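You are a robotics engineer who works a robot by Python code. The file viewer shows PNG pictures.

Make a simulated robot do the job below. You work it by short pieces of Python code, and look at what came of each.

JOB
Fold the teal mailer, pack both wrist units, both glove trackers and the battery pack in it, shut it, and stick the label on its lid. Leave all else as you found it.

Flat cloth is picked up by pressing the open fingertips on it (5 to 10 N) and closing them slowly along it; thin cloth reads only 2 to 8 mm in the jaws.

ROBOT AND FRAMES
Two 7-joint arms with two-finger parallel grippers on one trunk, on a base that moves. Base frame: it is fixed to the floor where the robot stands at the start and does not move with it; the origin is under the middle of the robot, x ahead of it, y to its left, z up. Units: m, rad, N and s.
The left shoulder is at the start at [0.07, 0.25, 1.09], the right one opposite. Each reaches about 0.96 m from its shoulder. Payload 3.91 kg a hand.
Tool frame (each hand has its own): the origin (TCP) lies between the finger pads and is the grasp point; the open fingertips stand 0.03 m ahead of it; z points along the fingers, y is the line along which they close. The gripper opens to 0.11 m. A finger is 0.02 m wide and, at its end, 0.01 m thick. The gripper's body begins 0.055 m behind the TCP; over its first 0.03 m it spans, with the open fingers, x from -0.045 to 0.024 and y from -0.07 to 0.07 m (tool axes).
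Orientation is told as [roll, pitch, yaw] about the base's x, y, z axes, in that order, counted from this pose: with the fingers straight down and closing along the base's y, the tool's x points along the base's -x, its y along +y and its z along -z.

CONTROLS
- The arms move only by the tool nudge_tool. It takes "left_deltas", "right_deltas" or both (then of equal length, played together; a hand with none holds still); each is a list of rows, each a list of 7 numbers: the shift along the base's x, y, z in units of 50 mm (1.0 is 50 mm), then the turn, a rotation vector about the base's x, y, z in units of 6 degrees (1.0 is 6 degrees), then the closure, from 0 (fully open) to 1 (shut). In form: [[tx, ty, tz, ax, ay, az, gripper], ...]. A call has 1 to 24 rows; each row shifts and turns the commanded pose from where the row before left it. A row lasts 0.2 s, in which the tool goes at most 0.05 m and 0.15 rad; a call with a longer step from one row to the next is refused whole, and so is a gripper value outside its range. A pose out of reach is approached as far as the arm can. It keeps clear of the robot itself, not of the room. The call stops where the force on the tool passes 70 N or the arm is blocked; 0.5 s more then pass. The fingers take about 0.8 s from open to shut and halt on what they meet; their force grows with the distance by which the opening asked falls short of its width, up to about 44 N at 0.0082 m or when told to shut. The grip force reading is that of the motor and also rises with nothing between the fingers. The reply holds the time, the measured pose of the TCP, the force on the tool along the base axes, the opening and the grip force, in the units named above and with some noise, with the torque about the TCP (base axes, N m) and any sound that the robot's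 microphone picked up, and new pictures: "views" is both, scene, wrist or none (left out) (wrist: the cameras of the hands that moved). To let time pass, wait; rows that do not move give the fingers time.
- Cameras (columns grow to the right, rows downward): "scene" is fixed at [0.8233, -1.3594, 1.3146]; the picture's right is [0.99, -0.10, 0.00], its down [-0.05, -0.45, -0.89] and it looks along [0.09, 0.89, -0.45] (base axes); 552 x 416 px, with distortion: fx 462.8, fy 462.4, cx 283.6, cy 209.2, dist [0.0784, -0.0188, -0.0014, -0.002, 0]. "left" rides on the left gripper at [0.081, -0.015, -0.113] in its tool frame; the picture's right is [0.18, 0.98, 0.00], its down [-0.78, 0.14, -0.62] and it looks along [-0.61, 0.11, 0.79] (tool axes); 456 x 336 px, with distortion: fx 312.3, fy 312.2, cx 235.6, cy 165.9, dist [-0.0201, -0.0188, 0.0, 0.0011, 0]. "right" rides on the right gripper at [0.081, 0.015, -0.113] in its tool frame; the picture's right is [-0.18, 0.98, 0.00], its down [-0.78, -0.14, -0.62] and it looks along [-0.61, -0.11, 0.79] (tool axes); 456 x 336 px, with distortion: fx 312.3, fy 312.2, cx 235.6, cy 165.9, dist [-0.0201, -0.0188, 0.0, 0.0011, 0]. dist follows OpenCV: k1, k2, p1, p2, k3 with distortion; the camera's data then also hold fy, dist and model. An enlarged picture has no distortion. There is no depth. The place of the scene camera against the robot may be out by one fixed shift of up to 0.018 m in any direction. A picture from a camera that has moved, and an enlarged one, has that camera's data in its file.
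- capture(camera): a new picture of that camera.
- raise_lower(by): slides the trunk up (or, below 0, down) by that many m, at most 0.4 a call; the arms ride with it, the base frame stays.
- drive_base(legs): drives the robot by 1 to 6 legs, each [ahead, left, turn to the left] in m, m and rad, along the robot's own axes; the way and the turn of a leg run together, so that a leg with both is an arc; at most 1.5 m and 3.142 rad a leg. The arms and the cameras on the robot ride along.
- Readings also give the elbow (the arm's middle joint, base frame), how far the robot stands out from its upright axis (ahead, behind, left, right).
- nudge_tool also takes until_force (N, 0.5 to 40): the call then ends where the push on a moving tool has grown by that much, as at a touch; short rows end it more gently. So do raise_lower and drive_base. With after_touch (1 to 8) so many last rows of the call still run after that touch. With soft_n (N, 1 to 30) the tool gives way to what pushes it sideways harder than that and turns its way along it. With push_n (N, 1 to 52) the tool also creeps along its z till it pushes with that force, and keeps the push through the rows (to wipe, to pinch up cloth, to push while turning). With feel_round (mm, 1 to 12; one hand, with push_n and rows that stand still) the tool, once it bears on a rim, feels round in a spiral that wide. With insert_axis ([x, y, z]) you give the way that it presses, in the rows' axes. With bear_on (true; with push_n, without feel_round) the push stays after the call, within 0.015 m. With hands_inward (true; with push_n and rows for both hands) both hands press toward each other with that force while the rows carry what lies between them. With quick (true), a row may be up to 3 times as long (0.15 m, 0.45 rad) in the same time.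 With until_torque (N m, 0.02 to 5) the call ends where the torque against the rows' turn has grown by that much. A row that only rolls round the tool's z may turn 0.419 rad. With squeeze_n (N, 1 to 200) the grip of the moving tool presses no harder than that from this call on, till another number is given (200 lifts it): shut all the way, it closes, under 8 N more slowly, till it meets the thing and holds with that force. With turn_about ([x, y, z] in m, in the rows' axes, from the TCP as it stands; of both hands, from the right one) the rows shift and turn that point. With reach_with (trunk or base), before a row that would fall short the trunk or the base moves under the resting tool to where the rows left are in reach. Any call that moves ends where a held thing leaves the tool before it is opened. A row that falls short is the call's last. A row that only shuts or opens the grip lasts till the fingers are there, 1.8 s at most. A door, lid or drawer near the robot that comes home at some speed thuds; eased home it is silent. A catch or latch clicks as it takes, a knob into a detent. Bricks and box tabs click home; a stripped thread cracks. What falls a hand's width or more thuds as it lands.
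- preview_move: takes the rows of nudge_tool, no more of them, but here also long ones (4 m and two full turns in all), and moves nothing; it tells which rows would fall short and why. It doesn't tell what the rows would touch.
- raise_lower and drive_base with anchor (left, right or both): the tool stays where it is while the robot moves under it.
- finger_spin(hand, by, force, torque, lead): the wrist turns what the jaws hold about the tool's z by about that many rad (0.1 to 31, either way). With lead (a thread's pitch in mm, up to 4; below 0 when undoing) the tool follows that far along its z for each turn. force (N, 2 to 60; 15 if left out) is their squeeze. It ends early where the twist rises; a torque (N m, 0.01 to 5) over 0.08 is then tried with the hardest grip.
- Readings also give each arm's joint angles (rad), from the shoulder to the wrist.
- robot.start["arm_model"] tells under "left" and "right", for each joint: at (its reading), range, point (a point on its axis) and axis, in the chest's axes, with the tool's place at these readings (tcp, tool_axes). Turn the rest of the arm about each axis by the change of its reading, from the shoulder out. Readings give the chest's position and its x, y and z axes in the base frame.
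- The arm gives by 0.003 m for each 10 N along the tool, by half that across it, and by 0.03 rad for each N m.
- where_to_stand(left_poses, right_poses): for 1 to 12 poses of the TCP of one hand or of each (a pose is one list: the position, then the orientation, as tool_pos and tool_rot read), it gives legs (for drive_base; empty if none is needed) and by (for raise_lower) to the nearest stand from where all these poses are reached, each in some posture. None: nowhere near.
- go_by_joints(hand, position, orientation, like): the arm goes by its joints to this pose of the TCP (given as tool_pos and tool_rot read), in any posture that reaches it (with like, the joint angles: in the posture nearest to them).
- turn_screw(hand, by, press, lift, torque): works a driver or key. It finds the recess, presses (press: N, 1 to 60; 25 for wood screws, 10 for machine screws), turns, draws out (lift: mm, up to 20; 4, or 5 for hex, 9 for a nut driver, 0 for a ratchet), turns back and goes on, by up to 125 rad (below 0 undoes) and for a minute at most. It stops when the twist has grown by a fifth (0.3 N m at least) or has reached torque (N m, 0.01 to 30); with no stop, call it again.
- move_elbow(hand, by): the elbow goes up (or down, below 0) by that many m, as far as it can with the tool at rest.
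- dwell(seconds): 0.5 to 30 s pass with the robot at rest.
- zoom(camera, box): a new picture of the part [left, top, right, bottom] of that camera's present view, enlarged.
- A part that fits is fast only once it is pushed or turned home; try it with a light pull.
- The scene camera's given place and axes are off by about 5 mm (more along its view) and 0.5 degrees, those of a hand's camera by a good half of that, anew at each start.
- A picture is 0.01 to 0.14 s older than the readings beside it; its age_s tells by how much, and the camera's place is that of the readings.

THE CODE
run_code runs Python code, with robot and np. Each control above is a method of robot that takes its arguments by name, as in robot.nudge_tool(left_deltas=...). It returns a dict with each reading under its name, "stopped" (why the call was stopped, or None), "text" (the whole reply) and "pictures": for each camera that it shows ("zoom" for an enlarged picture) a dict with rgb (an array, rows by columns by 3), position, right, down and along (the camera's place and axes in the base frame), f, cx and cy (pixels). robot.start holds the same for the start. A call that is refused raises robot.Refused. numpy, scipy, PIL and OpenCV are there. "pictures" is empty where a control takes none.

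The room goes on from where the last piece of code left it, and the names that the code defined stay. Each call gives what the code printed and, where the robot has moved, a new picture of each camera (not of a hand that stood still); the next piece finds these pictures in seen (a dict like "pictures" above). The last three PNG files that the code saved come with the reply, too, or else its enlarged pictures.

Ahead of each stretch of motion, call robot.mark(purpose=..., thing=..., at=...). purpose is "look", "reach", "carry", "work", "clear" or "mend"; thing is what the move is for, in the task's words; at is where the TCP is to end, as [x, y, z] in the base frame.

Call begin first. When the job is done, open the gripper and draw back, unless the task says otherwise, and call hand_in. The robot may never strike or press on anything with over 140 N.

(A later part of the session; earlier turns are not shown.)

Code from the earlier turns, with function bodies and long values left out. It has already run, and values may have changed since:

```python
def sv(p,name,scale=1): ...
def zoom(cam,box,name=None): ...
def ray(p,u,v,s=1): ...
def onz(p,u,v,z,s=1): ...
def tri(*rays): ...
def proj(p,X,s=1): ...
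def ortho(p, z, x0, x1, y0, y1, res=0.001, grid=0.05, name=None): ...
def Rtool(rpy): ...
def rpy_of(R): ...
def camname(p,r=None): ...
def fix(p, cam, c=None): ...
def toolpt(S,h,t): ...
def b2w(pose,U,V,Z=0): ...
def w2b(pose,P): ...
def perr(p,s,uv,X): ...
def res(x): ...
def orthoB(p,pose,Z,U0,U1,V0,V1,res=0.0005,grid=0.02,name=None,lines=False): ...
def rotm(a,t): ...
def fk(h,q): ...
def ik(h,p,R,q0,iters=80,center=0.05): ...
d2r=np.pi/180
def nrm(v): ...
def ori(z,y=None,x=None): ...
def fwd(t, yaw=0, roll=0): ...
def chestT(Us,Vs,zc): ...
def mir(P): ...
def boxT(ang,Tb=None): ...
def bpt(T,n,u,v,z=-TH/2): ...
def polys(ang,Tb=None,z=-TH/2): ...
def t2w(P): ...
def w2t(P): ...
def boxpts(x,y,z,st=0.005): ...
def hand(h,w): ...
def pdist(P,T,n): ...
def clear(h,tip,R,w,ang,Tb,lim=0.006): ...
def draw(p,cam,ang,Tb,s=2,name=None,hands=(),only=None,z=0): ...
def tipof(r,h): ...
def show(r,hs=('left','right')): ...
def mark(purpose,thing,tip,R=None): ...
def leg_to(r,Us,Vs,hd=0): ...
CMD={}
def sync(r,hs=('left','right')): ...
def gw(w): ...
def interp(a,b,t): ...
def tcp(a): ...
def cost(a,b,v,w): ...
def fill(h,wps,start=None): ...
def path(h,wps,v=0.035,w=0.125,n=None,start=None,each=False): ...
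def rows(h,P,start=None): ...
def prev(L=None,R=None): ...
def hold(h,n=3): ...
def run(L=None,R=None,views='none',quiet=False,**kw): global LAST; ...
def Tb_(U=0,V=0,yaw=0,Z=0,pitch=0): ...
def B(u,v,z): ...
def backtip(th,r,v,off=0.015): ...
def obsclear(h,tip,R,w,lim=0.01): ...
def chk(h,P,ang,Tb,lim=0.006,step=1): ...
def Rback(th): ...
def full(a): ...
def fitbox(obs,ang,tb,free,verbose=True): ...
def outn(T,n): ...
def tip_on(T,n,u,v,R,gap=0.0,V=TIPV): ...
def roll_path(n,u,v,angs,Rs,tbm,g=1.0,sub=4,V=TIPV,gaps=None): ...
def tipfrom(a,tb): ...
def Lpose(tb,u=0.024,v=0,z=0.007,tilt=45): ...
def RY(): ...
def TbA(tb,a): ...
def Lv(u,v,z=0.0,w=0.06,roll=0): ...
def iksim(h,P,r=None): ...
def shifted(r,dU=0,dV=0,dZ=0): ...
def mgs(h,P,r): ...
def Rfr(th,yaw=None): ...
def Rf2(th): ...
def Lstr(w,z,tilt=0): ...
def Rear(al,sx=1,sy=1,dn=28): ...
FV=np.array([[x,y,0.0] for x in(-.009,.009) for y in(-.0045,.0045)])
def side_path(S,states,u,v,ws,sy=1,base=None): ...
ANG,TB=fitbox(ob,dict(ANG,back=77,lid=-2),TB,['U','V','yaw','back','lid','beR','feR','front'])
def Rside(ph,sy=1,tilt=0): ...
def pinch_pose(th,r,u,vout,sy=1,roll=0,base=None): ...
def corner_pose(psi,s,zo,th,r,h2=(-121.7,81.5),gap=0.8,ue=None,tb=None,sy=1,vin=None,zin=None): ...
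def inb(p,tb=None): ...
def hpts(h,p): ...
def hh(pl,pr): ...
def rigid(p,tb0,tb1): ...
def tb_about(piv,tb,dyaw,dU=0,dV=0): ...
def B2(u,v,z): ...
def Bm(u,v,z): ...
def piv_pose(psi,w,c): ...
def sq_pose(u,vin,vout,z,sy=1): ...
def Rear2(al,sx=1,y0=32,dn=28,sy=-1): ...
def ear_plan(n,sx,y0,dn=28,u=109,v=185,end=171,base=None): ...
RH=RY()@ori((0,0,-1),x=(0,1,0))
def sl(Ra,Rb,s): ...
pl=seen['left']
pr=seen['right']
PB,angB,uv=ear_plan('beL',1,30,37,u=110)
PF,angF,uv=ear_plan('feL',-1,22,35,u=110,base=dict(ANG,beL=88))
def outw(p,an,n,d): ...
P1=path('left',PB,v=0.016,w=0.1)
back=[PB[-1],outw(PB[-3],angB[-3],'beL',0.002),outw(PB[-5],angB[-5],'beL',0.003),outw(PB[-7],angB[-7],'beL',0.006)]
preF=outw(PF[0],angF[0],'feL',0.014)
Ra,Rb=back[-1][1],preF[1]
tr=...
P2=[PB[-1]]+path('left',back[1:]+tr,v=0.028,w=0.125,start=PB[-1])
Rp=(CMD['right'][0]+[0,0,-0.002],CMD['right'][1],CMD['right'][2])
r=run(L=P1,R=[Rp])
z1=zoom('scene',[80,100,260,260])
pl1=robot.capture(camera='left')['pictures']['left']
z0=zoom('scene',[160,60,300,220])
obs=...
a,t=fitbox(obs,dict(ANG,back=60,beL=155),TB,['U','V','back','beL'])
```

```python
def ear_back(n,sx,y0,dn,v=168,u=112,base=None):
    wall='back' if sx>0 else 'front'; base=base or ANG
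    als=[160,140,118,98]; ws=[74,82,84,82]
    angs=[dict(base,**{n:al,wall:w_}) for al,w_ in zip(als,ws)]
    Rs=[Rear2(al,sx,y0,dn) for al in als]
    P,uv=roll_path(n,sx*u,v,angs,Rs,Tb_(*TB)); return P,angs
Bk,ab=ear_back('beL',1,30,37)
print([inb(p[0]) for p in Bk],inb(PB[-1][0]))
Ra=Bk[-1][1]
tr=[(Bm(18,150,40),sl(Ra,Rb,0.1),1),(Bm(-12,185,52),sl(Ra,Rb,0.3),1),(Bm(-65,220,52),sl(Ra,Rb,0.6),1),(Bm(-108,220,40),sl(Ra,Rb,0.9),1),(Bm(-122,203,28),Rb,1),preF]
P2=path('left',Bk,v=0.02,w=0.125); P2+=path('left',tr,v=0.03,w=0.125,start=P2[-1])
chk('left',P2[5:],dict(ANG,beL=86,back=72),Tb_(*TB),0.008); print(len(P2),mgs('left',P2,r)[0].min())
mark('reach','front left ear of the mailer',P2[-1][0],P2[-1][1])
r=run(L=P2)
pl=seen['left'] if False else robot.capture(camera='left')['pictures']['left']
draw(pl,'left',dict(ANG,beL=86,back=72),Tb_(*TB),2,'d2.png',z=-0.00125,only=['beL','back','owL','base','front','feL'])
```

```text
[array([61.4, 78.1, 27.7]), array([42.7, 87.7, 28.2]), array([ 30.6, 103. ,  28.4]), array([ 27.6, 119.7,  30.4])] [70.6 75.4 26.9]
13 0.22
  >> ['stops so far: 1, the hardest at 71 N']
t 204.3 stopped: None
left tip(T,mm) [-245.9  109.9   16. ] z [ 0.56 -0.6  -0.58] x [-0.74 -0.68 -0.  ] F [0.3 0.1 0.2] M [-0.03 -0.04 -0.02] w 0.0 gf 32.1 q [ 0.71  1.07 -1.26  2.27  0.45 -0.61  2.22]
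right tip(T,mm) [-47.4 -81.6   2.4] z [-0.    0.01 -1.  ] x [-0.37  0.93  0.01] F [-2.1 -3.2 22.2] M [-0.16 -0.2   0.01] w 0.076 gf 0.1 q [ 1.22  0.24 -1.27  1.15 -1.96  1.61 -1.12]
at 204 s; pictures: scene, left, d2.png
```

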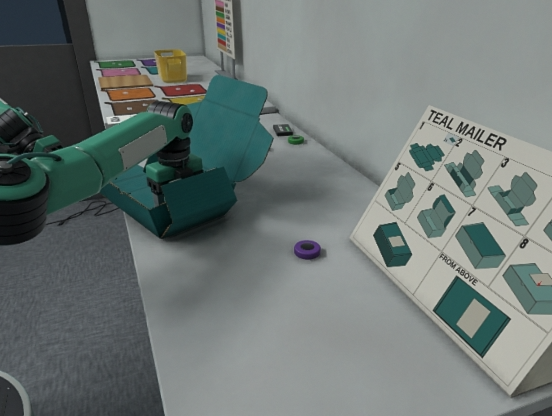

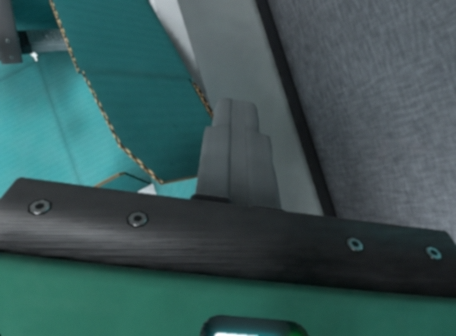

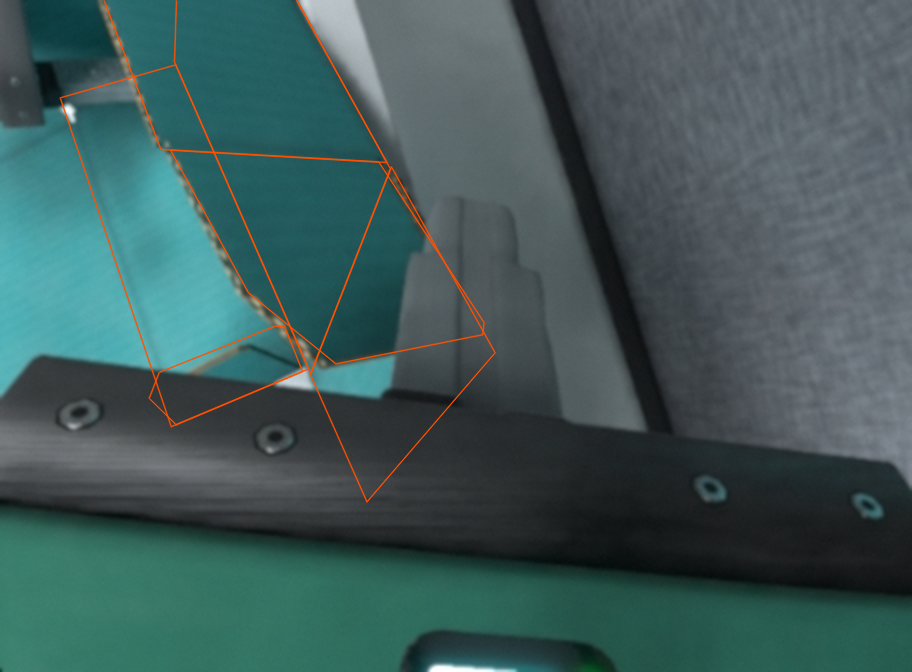

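```python
ANG.update(back=60,beL=86)
sync(r,['left'])
P1=path('left',PF,v=0.016,w=0.1)
mark('work','front left ear of the mailer',P1[-1][0],P1[-1][1])
r=run(L=P1)
pl1=robot.capture(camera='left')['pictures']['left']
draw(pl1,'left',dict(ANG,feL=168,front=66),Tb_(*TB),2,'d2.png',z=-0.00125,only=['beL','owL','base','front','feL'])
z1=zoom('scene',[80,140,220,250]); draw(z1,'scene',dict(ANG,feL=168,front=66),Tb_(*TB),2,'d1.png',z=-0.00125,only=['front','feR','owR','iwR'])
```

```text
>> ['stops so far: 1, the hardest at 71 N']
t 207.9 stopped: None
left tip(T,mm) [-160.4   26.9   24.5] z [ 0.01 -0.82 -0.57] x [-1.   -0.02  0.  ] F [-0.1  0.7 -0.3] M [-0.01 -0.04  0.02] w 0.0 gf 32.5 q [ 1.12  0.76 -1.45  1.69  2.01 -0.72  0.55]
right tip(T,mm) [-47.3 -81.5   2.4] z [-0.01  0.01 -1.  ] x [-0.37  0.93  0.01] F [-3.3 -2.7 22.1] M [-0.15 -0.21 -0.06] w 0.076 gf 0.0 q [ 1.22  0.24 -1.27  1.15 -1.96  1.61 -1.12]
at 208 s; pictures: scene, left, d2.png, d1.png
```

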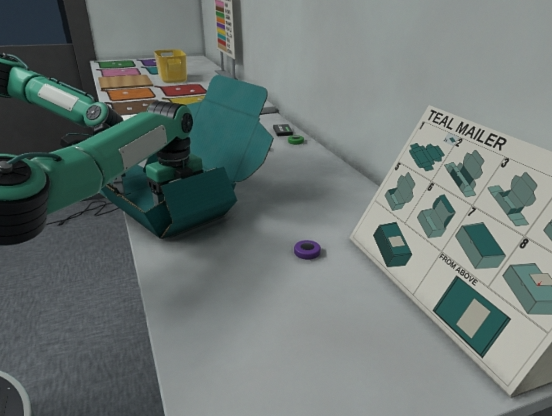

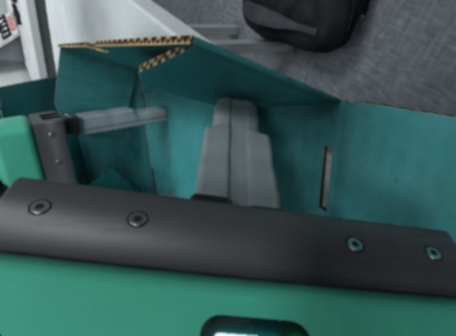

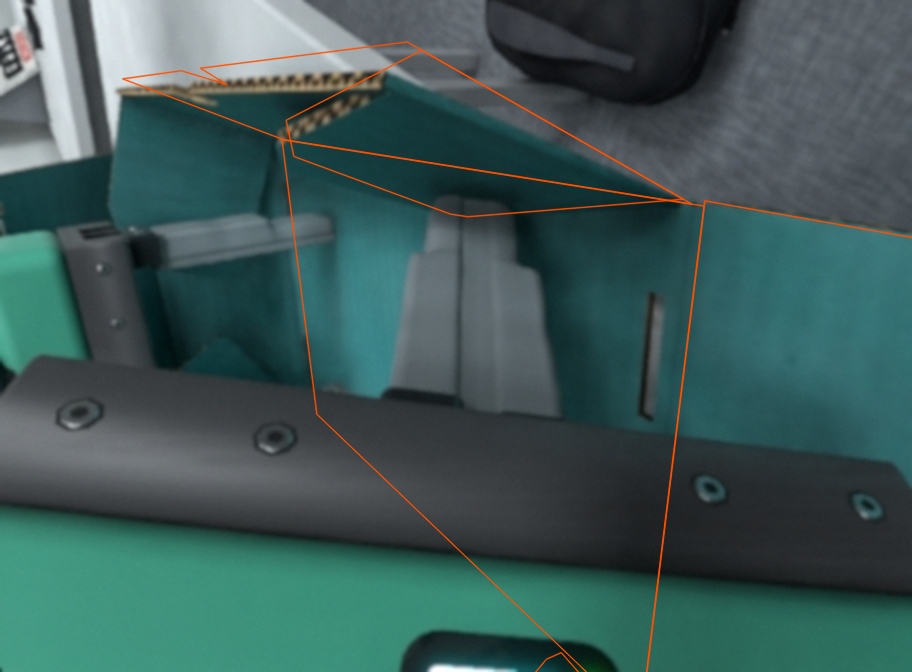

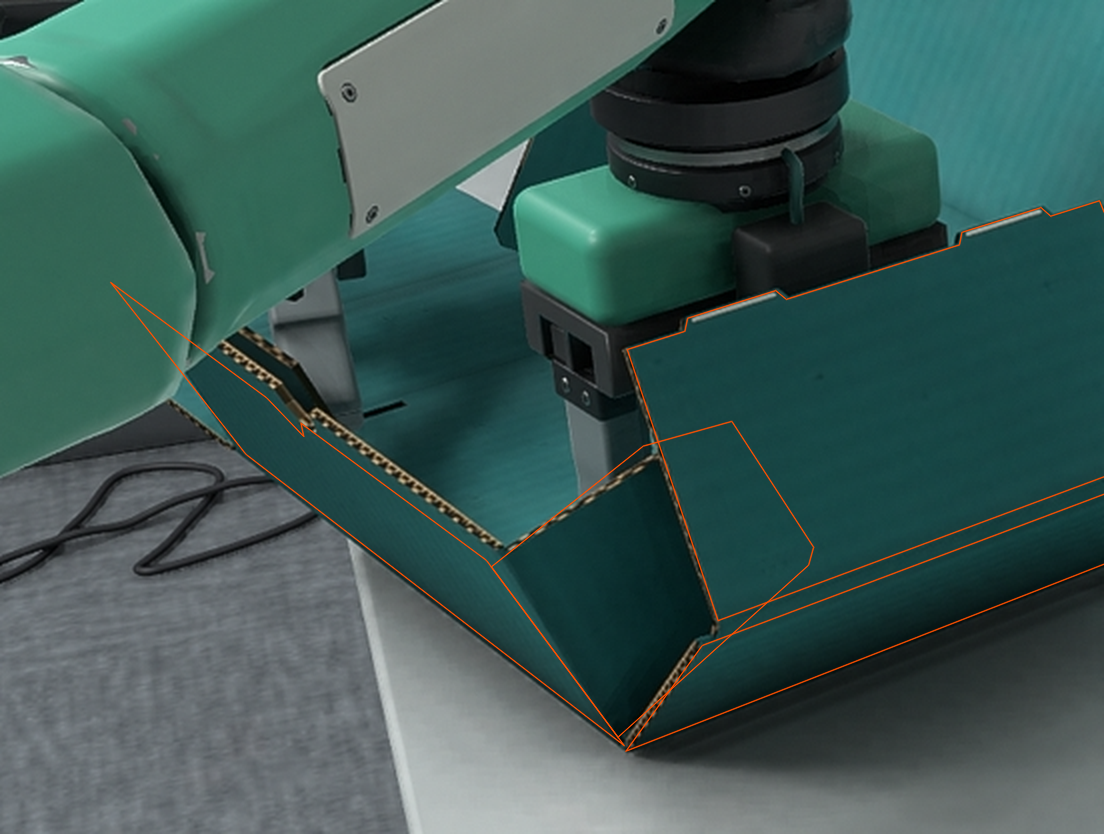

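```python
ANG.update(front=72,feL=88)
def Rstr(w,z,uin=-3,tilt=2.2,v=-65): 
    return (Bm(uin-w/2,v,z),RY()@rotm([0,1,0],tilt*d2r)@ori((0,0,-1),x=(0,1,0)),gw(w/1e3))
print(np.round(RY().T@Rstr(80,0)[1],3))
rs=(tipof(r,'right')[0],CMD['right'][1],CMD['right'][2])
wr=[(Bm(0,-65,45),RH,gw(.076)),(Bm(-8,-65,84),RH,gw(.08)),(Bm(-35,-65,94),RH,gw(.098)),Rstr(108,84,-9),Rstr(108,55,-9),Rstr(106,12,-3)]
PR=path('right',wr,v=0.032)
PR+=path('right',[Rstr(106,4),Rstr(106,-1)],v=0.009,start=PR[-1],each=True)
PR+=[Rstr(w_,z_) for w_,z_ in[(101,-2),(95,-3),(89,-4),(84,-5),(79.5,-6.5)]]
chk('right',PR,ANG,Tb_(*TB),0.006); print(len(PR),mgs('right',PR,r)[0].min())
def Rside2(ph,y0=10,t0=0,sy=-1):
    rho=np.interp(ph,[0,45,90,135,150,180,200,270],[92,70,50,34,30,16,8,0]);yw=np.interp(ph,[0,30,100],[y0,y0*0.9,0]);tw=np.interp(ph,[0,20,85],[t0,t0*.85,0])
    return RY()@rotm([0,0,1],-yw*sy*d2r)@fwd(0,0,rho*sy)@rotm([0,0,1],tw*sy*d2r)
def side2(S,states,u,v,ws,y0,t0,sy=-1,base=None):
    base=base or ANG
    angs=[dict(base,**{'ow'+S:a,'st'+S:b,'iw'+S:c}) for a,b,c in states]
    Rs=[Rside2(sum(s),y0,t0,sy) for s in states]
    P,uv=roll_path('iw'+S,u,v,angs,Rs,Tb_(*TB),V=FV)
    return [(p[0]-sy*p[1][:,1]*(w/2+0.0045),p[1],gw(w)) for p,w in zip(P,ws)],angs,uv
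stL=[(0,0,0),(11,5,5),(24,10,10),(42,6,6),(60,6,6),(76,6,6),(90,7,7),(91,15,15),(91,23,23),(91,16,42),(91,14,54)]
wsL=[0.02,0.02,0.02,0.02,0.025,0.03,0.04,0.05,0.058,0.064,0.066]
Bk,ab=ear_back('feL',-1,22,35)
for y0,t0 in[(10,0),(10,25),(0,0),(20,0),(20,25)]:
    PS,angS,uv=side2('L',stL,-32,262,wsL,y0,t0,base=dict(ANG,front=89))
    pre=(PS[0][0]+[0,0,-0.010],PS[0][1],PS[0][2]); pre0=(pre[0]-0.035*pre[1][:,2],pre[1],pre[2])
    A0=path('left',Bk+[(Bm(-35,200,50),sl(Bk[-1][1],pre[1],0.3),1),(Bm(-45,300,25),sl(Bk[-1][1],pre[1],0.8),1),pre0,pre],v=0.04)
    m=mgs('left',A0+PS,r); print(y0,t0,np.round(m[0][len(A0)-6:],2),m[1],m[2],uv)
    if (y0,t0)==(10,0):
        for p,an in zip(PS,angS): print('   ',inb(p[0]),clear('left',p[0],p[1],(1-p[2])*.11,an,Tb_(*TB),0.008)+obsclear('left',p[0],p[1],0.02),round(hh(p,PR[-1])*1e3))
```

```text
[[ 0.     0.999 -0.038]
 [ 1.    -0.     0.   ]
 [ 0.    -0.038 -0.999]]
row 6 [-99. -99.  12.] ['fin-/front:3']
row 7 [-99. -99.   4.] ['tip+/base:2', 'tip+/table:4', 'fin-/front:3']
row 8 [-99. -99.  -1.] ['tip+/base:0', 'tip+/table:0', 'tip-/table:4', 'fin-/front:3']
row 9 [-97. -98.  -2.] ['tip+/base:-1', 'tip+/table:0', 'tip-/table:2', 'fin-/front:-1']
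row 10 [-94. -97.  -3.] ['tip+/base:-1', 'tip+/table:0', 'tip-/table:1', 'fin-/front:-1']
row 11 [-91. -96.  -4.] ['tip+/base:-0', 'tip+/table:0', 'tip-/front:3', 'tip-/table:0', 'fin-/front:-1']
row 12 [-89. -96.  -5.] ['tip+/base:0', 'tip+/table:0', 'tip-/front:-1', 'tip-/table:0', 'fin-/front:-1']
row 13 [-87. -95.  -6.] ['tip+/base:-1', 'tip+/table:0', 'tip-/base:2', 'tip-/front:-1', 'tip-/table:0', 'fin-/front:-1']
14 0.36
10 0 [0.61 0.42 0.27 0.28 0.35 0.46 0.52 0.67 0.55 0.51 0.5  0.53 0.58 0.61 0.64 0.66 0.65] [ 1.08  0.66 -1.1   1.83  1.31 -1.36  1.41] 0.44 [-31.736  249.9416]
    [-40.7 259.8 -21.5] ['tip-/iwL:-1', 'fin-/iwL:-0'] 255
    [-41.3 258.4  14.2] ['tip-/iwL:-1', 'fin-/iwL:-1'] 235
    [-41.6 244.6  51.5] ['tip-/iwL:-1', 'fin-/iwL:3'] 206
    [-41.6 224.9  79.5] ['tip-/iwL:-1', 'fin-/iwL:6'] 179
    [-41.5 193.3 102.7] ['tip-/iwL:-1'] 142
    [-41.1 160.8 113.7] ['tip-/iwL:-1'] 105
    [-40.7 131.1 112.9] ['tip-/iwL:-1'] 70
    [-40.7 120.  106.1] ['tip-/iwL:-0'] 53
    [-40.7 112.7  97.2] ['tip-/iwL:-0'] 41
    [-40.7 110.3  89.1] ['tip-/iwL:-0'] 39
    [-40.7 109.   84.1] ['tip-/iwL:-0'] 36
10 25 [0.46 0.32 0.24 0.27 0.33 0.44 0.5  0.69 0.59 0.55 0.54 0.58 0.63 0.66 0.7  0.69 0.63] [ 1.08  0.64 -1.08  1.77  1.31 -1.38  1.37] 0.48 [-14.     253.0006]
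0 0 [0.62 0.4  0.26 0.25 0.3  0.41 0.47 0.63 0.63 0.57 0.53 0.54 0.58 0.61 0.64 0.66 0.63] [ 1.08  0.65 -1.09  1.82  1.3  -1.37  1.41] 0.5 [-32.     253.0006]
20 0 [0.57 0.41 0.35 0.4  0.46 0.56 0.62 0.58 0.49 0.45 0.47 0.52 0.58 0.61 0.64 0.66 0.66] [ 1.1   0.67 -1.13  1.83  1.32 -1.34  1.41] 0.33 [-30.9517 246.9723]
20 25 [0.49 0.35 0.3  0.34 0.4  0.51 0.57 0.61 0.51 0.49 0.51 0.56 0.63 0.66 0.7  0.72 0.66] [ 1.11  0.65 -1.12  1.77  1.33 -1.35  1.37] 0.39 [-14.     253.0006]
at 208 s; pictures: none, as the robot has not moved
```

```python
sync(r,['left'])
PS,angS,uv=side2('L',stL,-30,262,wsL,10,0,base=dict(ANG,front=89))
pre=(PS[0][0]+[0,0,-0.011],PS[0][1],PS[0][2]); pre0=(pre[0]-0.036*pre[1][:,2]+[0,0,0.008],pre[1],pre[2])
P2=path('left',Bk,v=0.02,w=0.125); Ra=Bk[-1][1]
P2+=path('left',[(Bm(-24,150,38),sl(Ra,pre[1],0.05),1),(Bm(-32,215,45),sl(Ra,pre[1],0.35),1),(Bm(-44,290,30),sl(Ra,pre[1],0.8),gw(.01)),(Bm(-48,308,-2),pre[1],gw(.02)),(pre0[0]+[0,0,-0.008],pre0[1],pre0[2])],v=0.035,w=0.125,start=P2[-1])
P2+=path('left',[pre],v=0.02,start=P2[-1])
chk('left',P2[4:],dict(ANG,front=76),Tb_(*TB),0.008); print(len(P2),mgs('left',P2,r)[0].min())
CMD['right']=(CMD['right'][0],CMD['right'][1],CMD['right'][2])
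PRr=[CMD['right']]*3+PR
n=max(len(P2),len(PRr));print(min(hh(P2[min(i,len(P2)-1)],PRr[min(i,len(PRr)-1)]) for i in range(n)))
prev(L=P2)
```

```text
row 9 [-197.  211.  -32.] ['fin-/iwL:6']
14 0.29
0.07591102253777952
every row is in reach
at 208 s; pictures: scene
```

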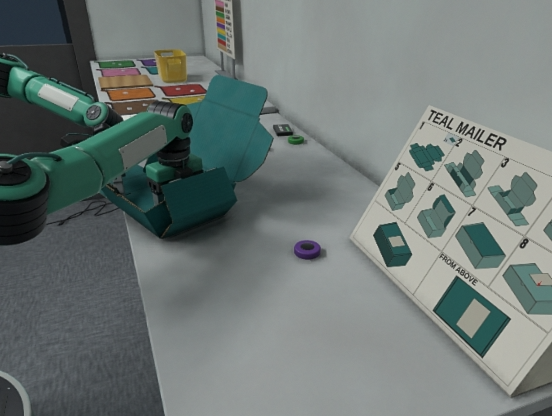

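```python
def fine(h,P,k=3,start=None):
    Q=[start or CMD[h]]+list(P); return [interp(a,b,(j+1)/k) for a,b in zip(Q,Q[1:]) for j in range(k)]
F=fine('left',P2)[14:]
bad=[(i,clear('left',p[0],p[1],(1-p[2])*.11,dict(ANG,front=76),Tb_(*TB),0.005)) for i,p in enumerate(F)]
bad=[b for b in bad if b[1]]; print(bad)
if not bad:
    mark('reach','left side wall of the mailer',P2[-1][0],P2[-1][1])
    r=run(L=P2,R=PRr+[PRr[-1]]*2)
    z1=zoom('scene',[80,100,280,260]); sv(z1,'z1.png',2)
```

```text
[]
  >> ['stops so far: 1, the hardest at 71 N']
t 211.9 stopped: None
left tip(T,mm) [-196.8  212.1  -30.8] z [ 0.51 -0.86  0.03] x [-0.86 -0.51 -0.  ] F [-0.1  0.5  0.1] M [0.03 0.02 0.02] w 0.0203 gf 0.0 q [-0.03  0.75 -0.35  1.65  2.54 -0.74 -0.34]
right tip(T,mm) [-87.2 -95.4   3.9] z [-0.02 -0.   -1.  ] x [-0.36  0.93  0.01] F [-7.3 -4.9 22.6] M [ 0.18 -0.73 -0.04] w 0.0788 gf 0.0 q [ 1.21  0.33 -1.31  1.33 -1.92  1.62 -1.01]
left meanF [-0.24  0.11  0.39]
right meanF [-8.06 -4.45 22.95]
at 212 s; pictures: scene, right, left, z1.png
```

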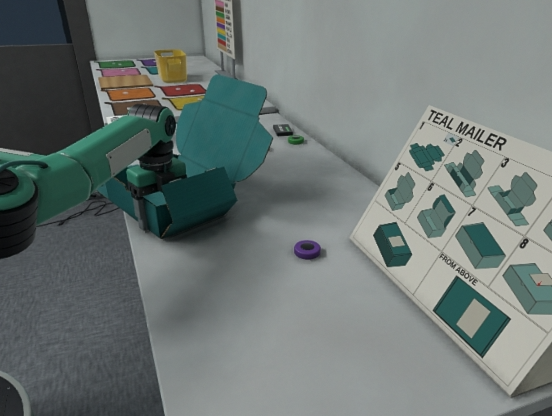

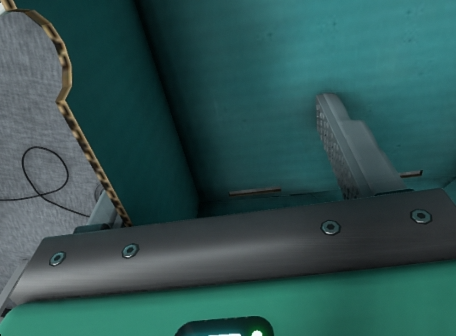

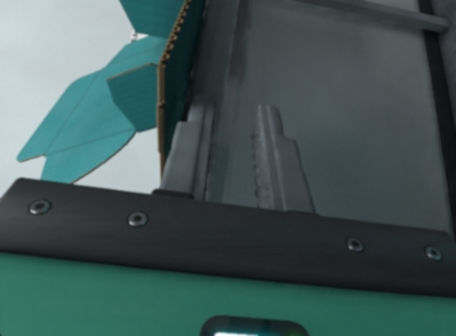

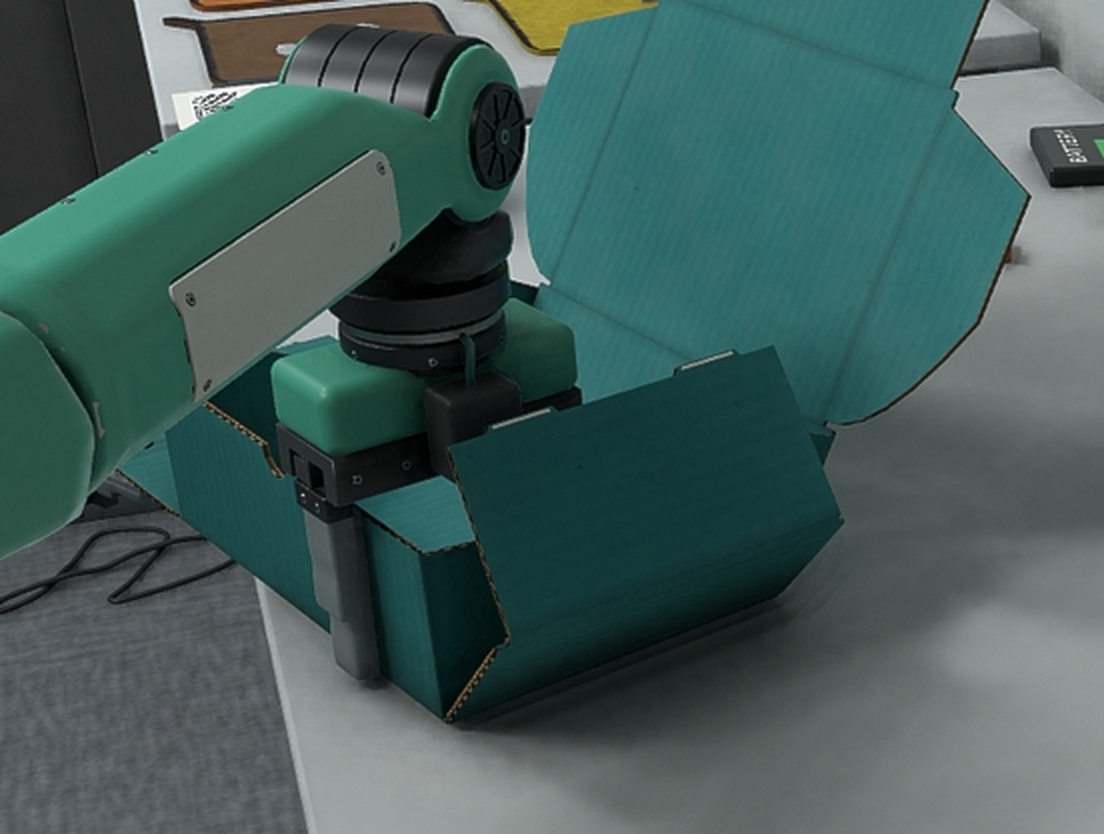

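```python
pl=seen['left'];pr=seen['right']
obs=[('scene',z1,2,(449,722),'owR',-80.6,-123,-0.0025),('scene',z1,2,(780,595),'owR',80.6,-123,-0.0025),('scene',z1,2,(496,648),'owR',-80.6,-199,-0.0025),
('scene',z1,2,(422,553),'front',-154.5,-120,-0.00125),('scene',z1,2,(278,475),'front',-144,0,-0.00125),('scene',z1,2,(451,447),'iwR',-73.5,-278.5,-0.00125),('scene',z1,2,(774,347),'iwR',73.5,-278.5,-0.00125),
('scene',z1,2,(1030,197),'lfR',279.5,-178.4,-0.00125),('scene',z1,2,(978,325),'lfR',222,-178.4,-0.00125),('scene',z1,2,(570,25),'lfL',279.5,178.4,-0.00125),
('right',pr,1,(255,191),'base',-42,-116),('right',pr,1,(61,102),'front',-154.5,-11,-0.00125),
('left',pl,1,(161,65),'iwL',-73.5,278.5,-0.00125)]
a,t=fitbox(obs,dict(ANG,front=88),TB,['U','V','yaw','back','lid','front','owR','iwR'])
draw(pl,'left',a,Tb_(*t),2,'d2.png',z=-0.00125,only=['beL','back','owL','iwL','front','feL'])
draw(z1,'scene',a,Tb_(*t),2,'d1.png',z=-0.00125)
print(inb(tipof(r,'left')[0],t),inb(tipof(r,'right')[0],t))
```

```text
{'U': -0.0697, 'V': -0.0167, 'yaw': 20.6, 'back': 59.7, 'lid': -1.1, 'front': 89.9, 'owR': 46.1, 'iwR': 47.0} res mm [-1.   0.9 -1.4 -0.2  1.5  1.9 -0.8 -1.   1.1  0.1 -0.5 -0.3 -0.1 -1.4  0.5 -0.3  0.   0.  -0.5  0.4  1.1  0.7 -0.3  0.3  1.4  0.8]
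[-38.4 258.9 -30.8] [-44.1 -67.6   3.9]
at 212 s; pictures: d2.png, d1.png
```

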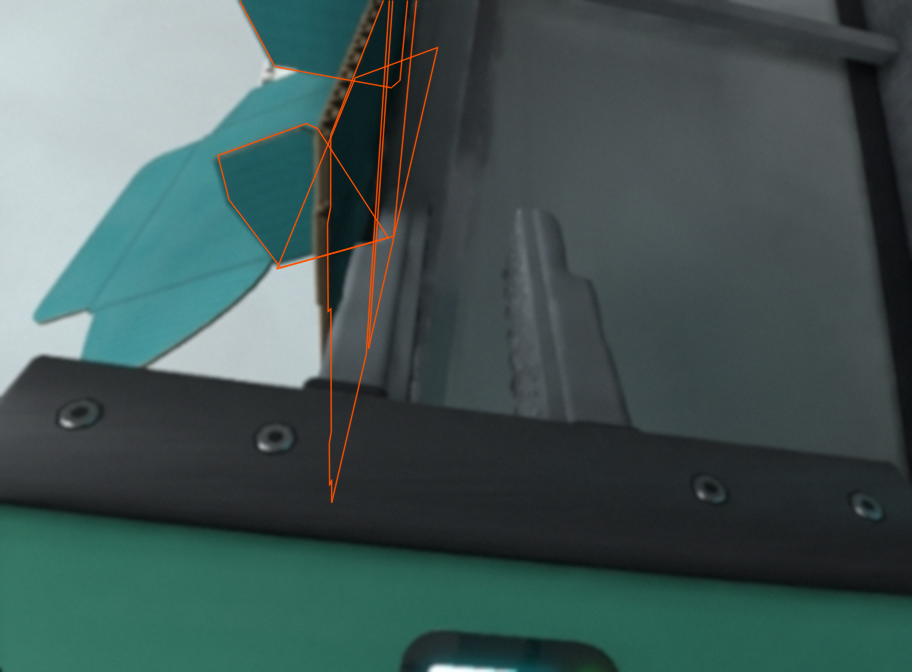

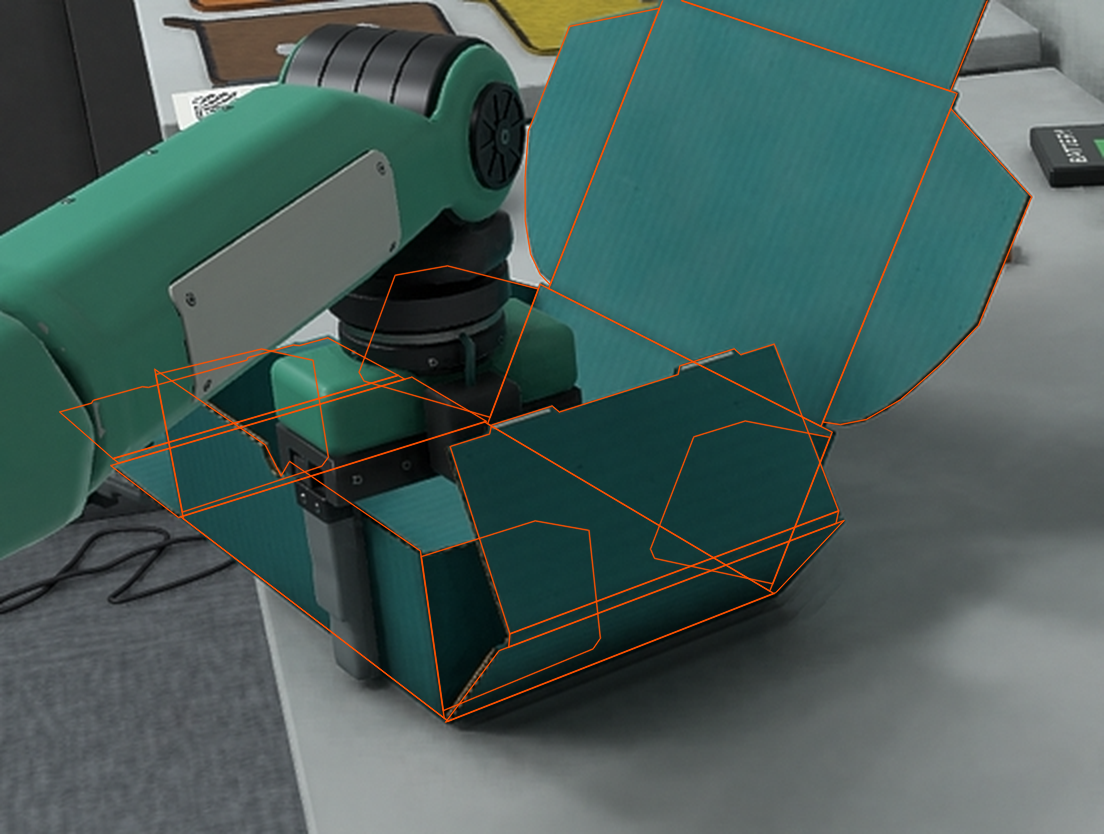

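```python
TB[:]=[t[0]+0.0005,t[1],t[2],0]; ANG.update(back=60,lid=-1,front=90,owR=46,iwR=47)
def Rside2(ph,y0=10,t0=0,sy=-1):
    rho=np.interp(ph,[0,45,90,135,155,180,200,270],[92,70,52,43,40,26,14,0]);yw=np.interp(ph,[0,30,100],[y0,y0*0.9,0]);tw=np.interp(ph,[0,20,85],[t0,t0*.85,0])
    return RY()@rotm([0,0,1],-yw*sy*d2r)@fwd(0,0,rho*sy)@rotm([0,0,1],tw*sy*d2r)
stL=[(0,0,0),(11,5,5),(24,10,10),(42,6,6),(60,6,6),(76,6,6),(90,7,7),(91,15,15),(91,23,23),(91,18,36),(91,16,48)]
wsL=[0.02,0.02,0.02,0.02,0.024,0.03,0.038,0.046,0.052,0.056,0.058]
PS,angS,uv=side2('L',stL,-30,263,wsL,10,0); print(uv)
for p,an in zip(PS,angS):
    w=(1-p[2])*.11
    print('   ',inb(p[0]),'outer tip',inb(p[0]+p[1][:,1]*w/2),clear('left',p[0],p[1],w,an,Tb_(*TB),0.008),round(hh(p,CMD['right'])*1e3))
sync(r,['left'])
P1=path('left',PS,v=0.018,w=0.1); print(len(P1),mgs('left',P1,r)[0].min())
```

```text
[-29.736  250.9437]
    [-38.7 260.8 -21.5] outer tip [-38.7 260.4 -31.5] ['tip-/iwL:-1', 'fin-/iwL:-0'] 258
    [-39.3 259.3  14.5] outer tip [-39.5 260.7   4.6] ['tip-/iwL:-1', 'fin-/iwL:-0'] 237
    [-39.6 245.3  52.2] outer tip [-40.  248.6  42.8] ['tip-/iwL:-1', 'fin-/iwL:4'] 208
    [-39.6 225.4  80.3] outer tip [-40.  229.4  71.1] ['tip-/iwL:-1', 'fin-/iwL:6'] 181
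    [-39.4 193.  103.8] outer tip [-39.8 199.1  93.5] ['tip-/iwL:-1'] 144
    [-39.1 160.2 114.2] outer tip [-39.4 169.3 102.2] ['tip-/iwL:-1'] 107
    [-38.7 128.6 113.1] outer tip [-38.7 141.   98.8] ['tip-/iwL:-0'] 72
    [-38.7 115.3 105.4] outer tip [-38.7 131.4  88.9] ['tip-/iwL:-0'] 54
    [-38.7 106.   95.1] outer tip [-38.7 125.1  77.5] ['tip+/feL:7', 'tip+/owL:3', 'tip+/stL:3', 'tip+/iwL:6', 'tip-/iwL:-0'] 43
    [-38.7 104.3  89.6] outer tip [-38.7 125.2  71.1] ['tip+/feL:3', 'tip+/owL:2', 'tip+/stL:4', 'tip-/iwL:-0'] 40
    [-38.7 101.6  82.9] outer tip [-38.7 123.9  64.3] ['tip+/feL:1', 'tip+/owL:1', 'tip+/stL:7', 'tip-/iwL:0'] 40
17 0.41
at 212 s; pictures: none, as the robot has not moved
```

```python
wsL=[0.02,0.02,0.02,0.02,0.026,0.034,0.044,0.053,0.061,0.064,0.0645]
PS,angS,uv=side2('L',stL,-30,263,wsL,10,0)
P1=path('left',PS,v=0.017,w=0.1)
Rp=(CMD['right'][0]+[-0.001,-0.0006,0],CMD['right'][1],CMD['right'][2])
mark('work','left side wall of the mailer',P1[-1][0],P1[-1][1])
r=run(L=P1+[P1[-1]]*2,R=[Rp])
z1=zoom('scene',[80,100,280,260]); sv(z1,'z1.png',2)
pl=robot.capture(camera='left')['pictures']['left']
draw(pl,'left',angS[-1],Tb_(*TB),2,'d2.png',z=-0.00125,only=['beL','owL','stL','iwL','front','feL'])
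```

```text
>> ['stops so far: 1, the hardest at 71 N']
t 215.8 stopped: None
left tip(T,mm) [-142.    65.9   79.5] z [ 0.23 -0.6  -0.76] x [-0.93 -0.36 -0.  ] F [-1.4  1.2  4.3] M [-0.19 -0.04  0.02] w 0.065 gf 0.9 q [ 1.03  0.78 -1.14  1.88  1.37 -1.02  1.35]
right tip(T,mm) [-87.4 -95.4   3.7] z [-0.02  0.   -1.  ] x [-0.36  0.93  0.01] F [-4.  -2.7 21.3] M [ 0.16 -0.78 -0.13] w 0.0789 gf 0.1 q [ 1.21  0.33 -1.31  1.34 -1.92  1.62 -1.  ]
left meanF [-0.12  1.91  2.83]
right meanF [-3.68 -2.95 21.7 ]
at 216 s; pictures: scene, left, z1.png, d2.png
```

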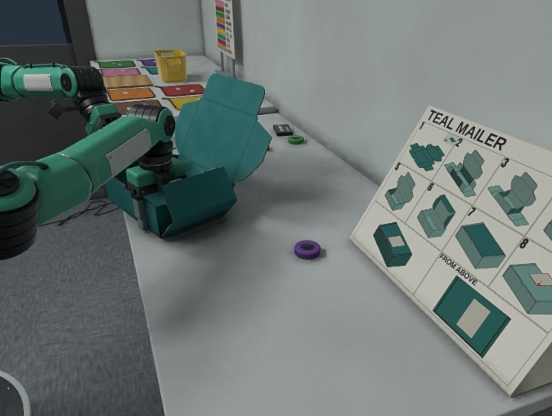

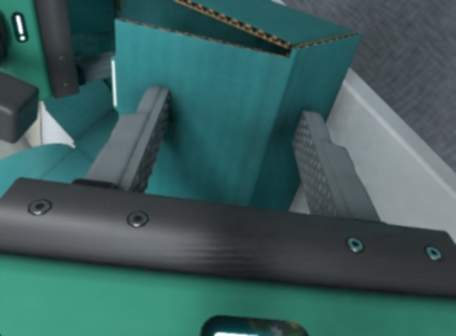

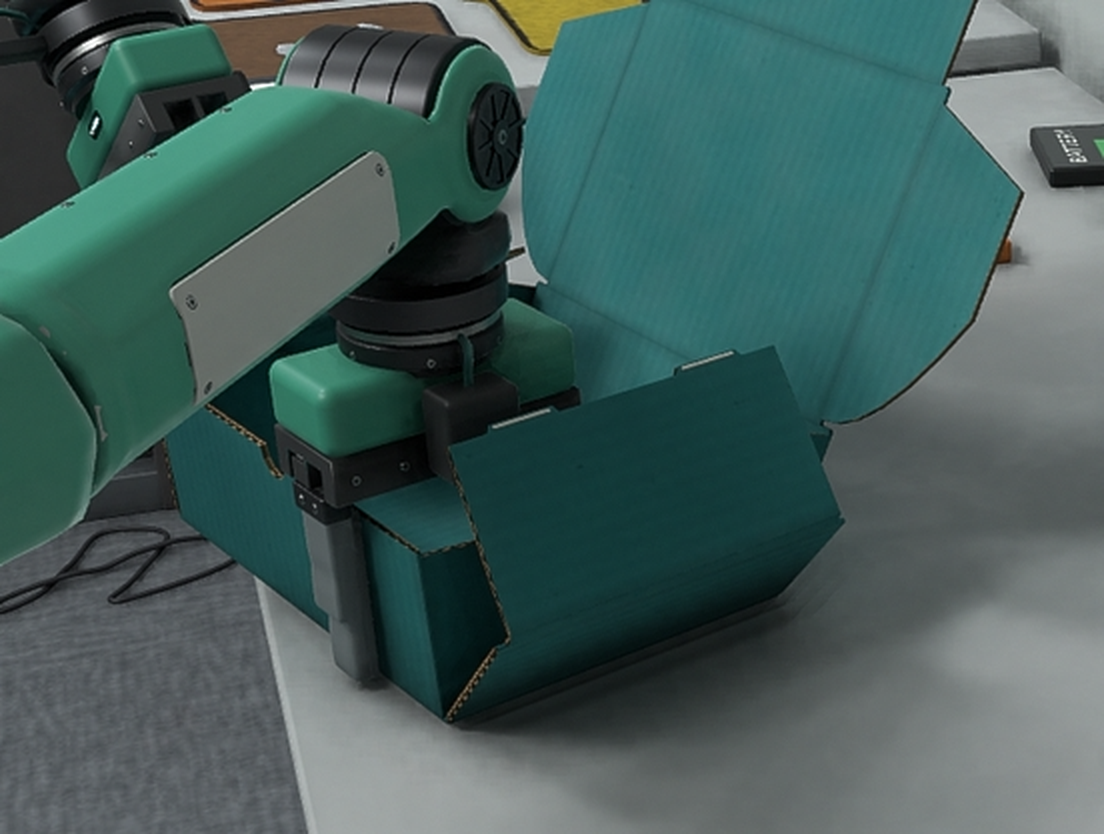

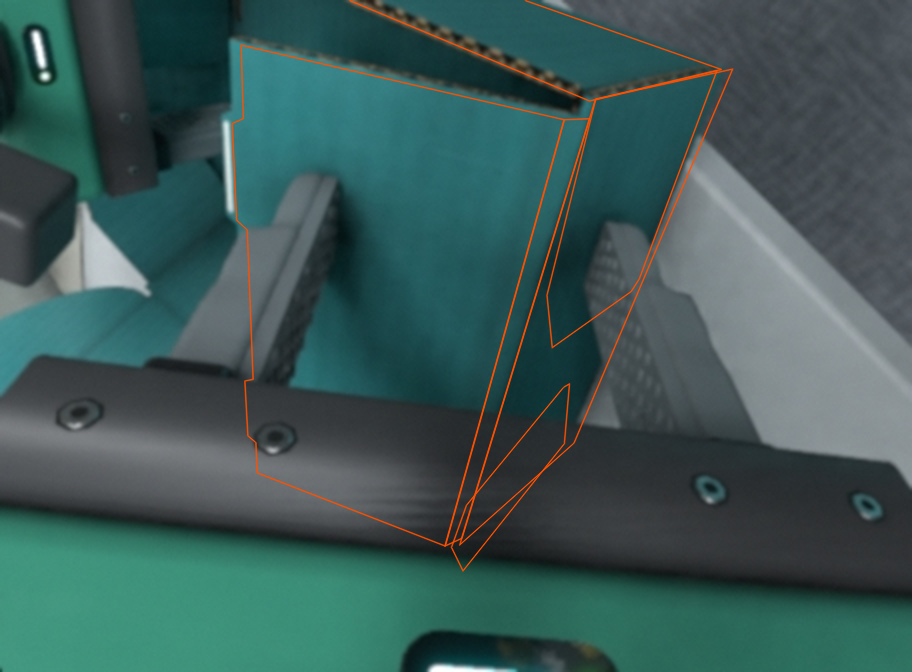

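```python
obs=[('left',pl,2,(231,40),'iwL',-73.5,278.5,-0.0025),('left',pl,2,(583,113),'stL',-76.5,199,-0.0025),('left',pl,2,(722,70),'owL',-80.6,123,-0.00125),('left',pl,2,(224,120),'iwL',-55,281.5,-0.0025),('left',pl,2,(228,217),'iwL',-29,281.5,-0.0025),
('scene',z1,2,(449,722),'owR',-80.6,-123,-0.0025),('scene',z1,2,(780,595),'owR',80.6,-123,-0.0025),('scene',z1,2,(1022,193),'lfR',279.5,-178.4,-0.00125),('scene',z1,2,(831,429),'back',154.5,-120,-0.0025)]
a,t=fitbox(obs,dict(angS[-1],stL=50,iwL=14),TB,['U','V','yaw','back','owL','iwL'])
ANG.update(back=a['back'],owL=a['owL'],stL=50,iwL=a['iwL']); 
rb=inb(tipof(r,'right')[0]); print(rb)
def Rtop(ub,uf,z,v=-121): 
    return (Bm((ub+uf)/2,v,z),RH,gw((ub-uf-9)/1e3))
RH=RY()@ori((0,0,-1),x=(0,1,0))
wr=[Rstr(79.5,3,tilt=1),Rstr(81,14,tilt=0)]
PR=path('right',wr,v=0.012,each=True)
PR+=path('right',[(Bm(-46,-66,45),RH,gw(.096)),(Bm(-44,-70,90),RH,gw(.10)),(Bm(-15,-95,108),RH,gw(.104)),Rtop(68,-46,102)],v=0.03,start=PR[-1])
chk('right',PR,dict(ANG,front=84),Tb_(*TB),0.008); print(len(PR),mgs('right',PR,r)[0].min(),min(hh(CMD['left'],p) for p in PR))
mark('reach','right ears of the mailer',PR[-1][0],PR[-1][1])
r=run(R=PR)
pr=robot.capture(camera='right')['pictures']['right']; pl=robot.capture(camera='left')['pictures']['left']
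z1=zoom('scene',[100,100,280,260]); sv(z1,'z1.png',2); sv(pr,'r.png',2); sv(pl,'l.png',2)
```

```text
{'U': -0.0685, 'V': -0.0175, 'yaw': 20.6, 'back': 61.9, 'owL': 91.3, 'iwL': 12.6} res mm [-0.1  0.3  0.1  1.3  1.8 -0.4 -0.3 -0.2 -0.1 -0.5  0.4  1.1 -0.  -0.  -0.  -0.8  0.5  0.9]
[-44.7 -67.3   3.7]
row 0 [-86. -93.   3.] ['tip+/base:2', 'tip+/table:5', 'tip-/base:5', 'tip-/front:-1', 'tip-/table:6', 'fin-/front:-1']
row 1 [-87. -93.  14.] ['tip-/front:-1', 'fin-/front:-1']
row 2 [-89. -94.  40.] ['tip-/front:5', 'fin-/front:4']
row 3 [-88. -96.  66.] ['tip-/front:5']
8 0.4 0.04346879164574663
  >> ['stops so far: 1, the hardest at 71 N']
t 218.6 stopped: None
left tip(T,mm) [-141.5   65.3   78.7] z [ 0.23 -0.61 -0.76] x [-0.93 -0.36 -0.  ] F [-0.3  1.4  3.8] M [-0.11 -0.04  0.  ] w 0.065 gf 0.9 q [ 1.03  0.78 -1.14  1.89  1.36 -1.02  1.35]
right tip(T,mm) [ -17.6 -127.4   98.1] z [-0.01  0.   -1.  ] x [-0.37  0.93  0.01] F [-0.9 -0.1 -0.7] M [-0.03 -0.    0.  ] w 0.1055 gf 0.0 q [ 1.38  0.3  -1.27  1.12 -1.83  1.71 -1.19]
at 219 s; pictures: scene, right, z1.png, r.png, l.png
```

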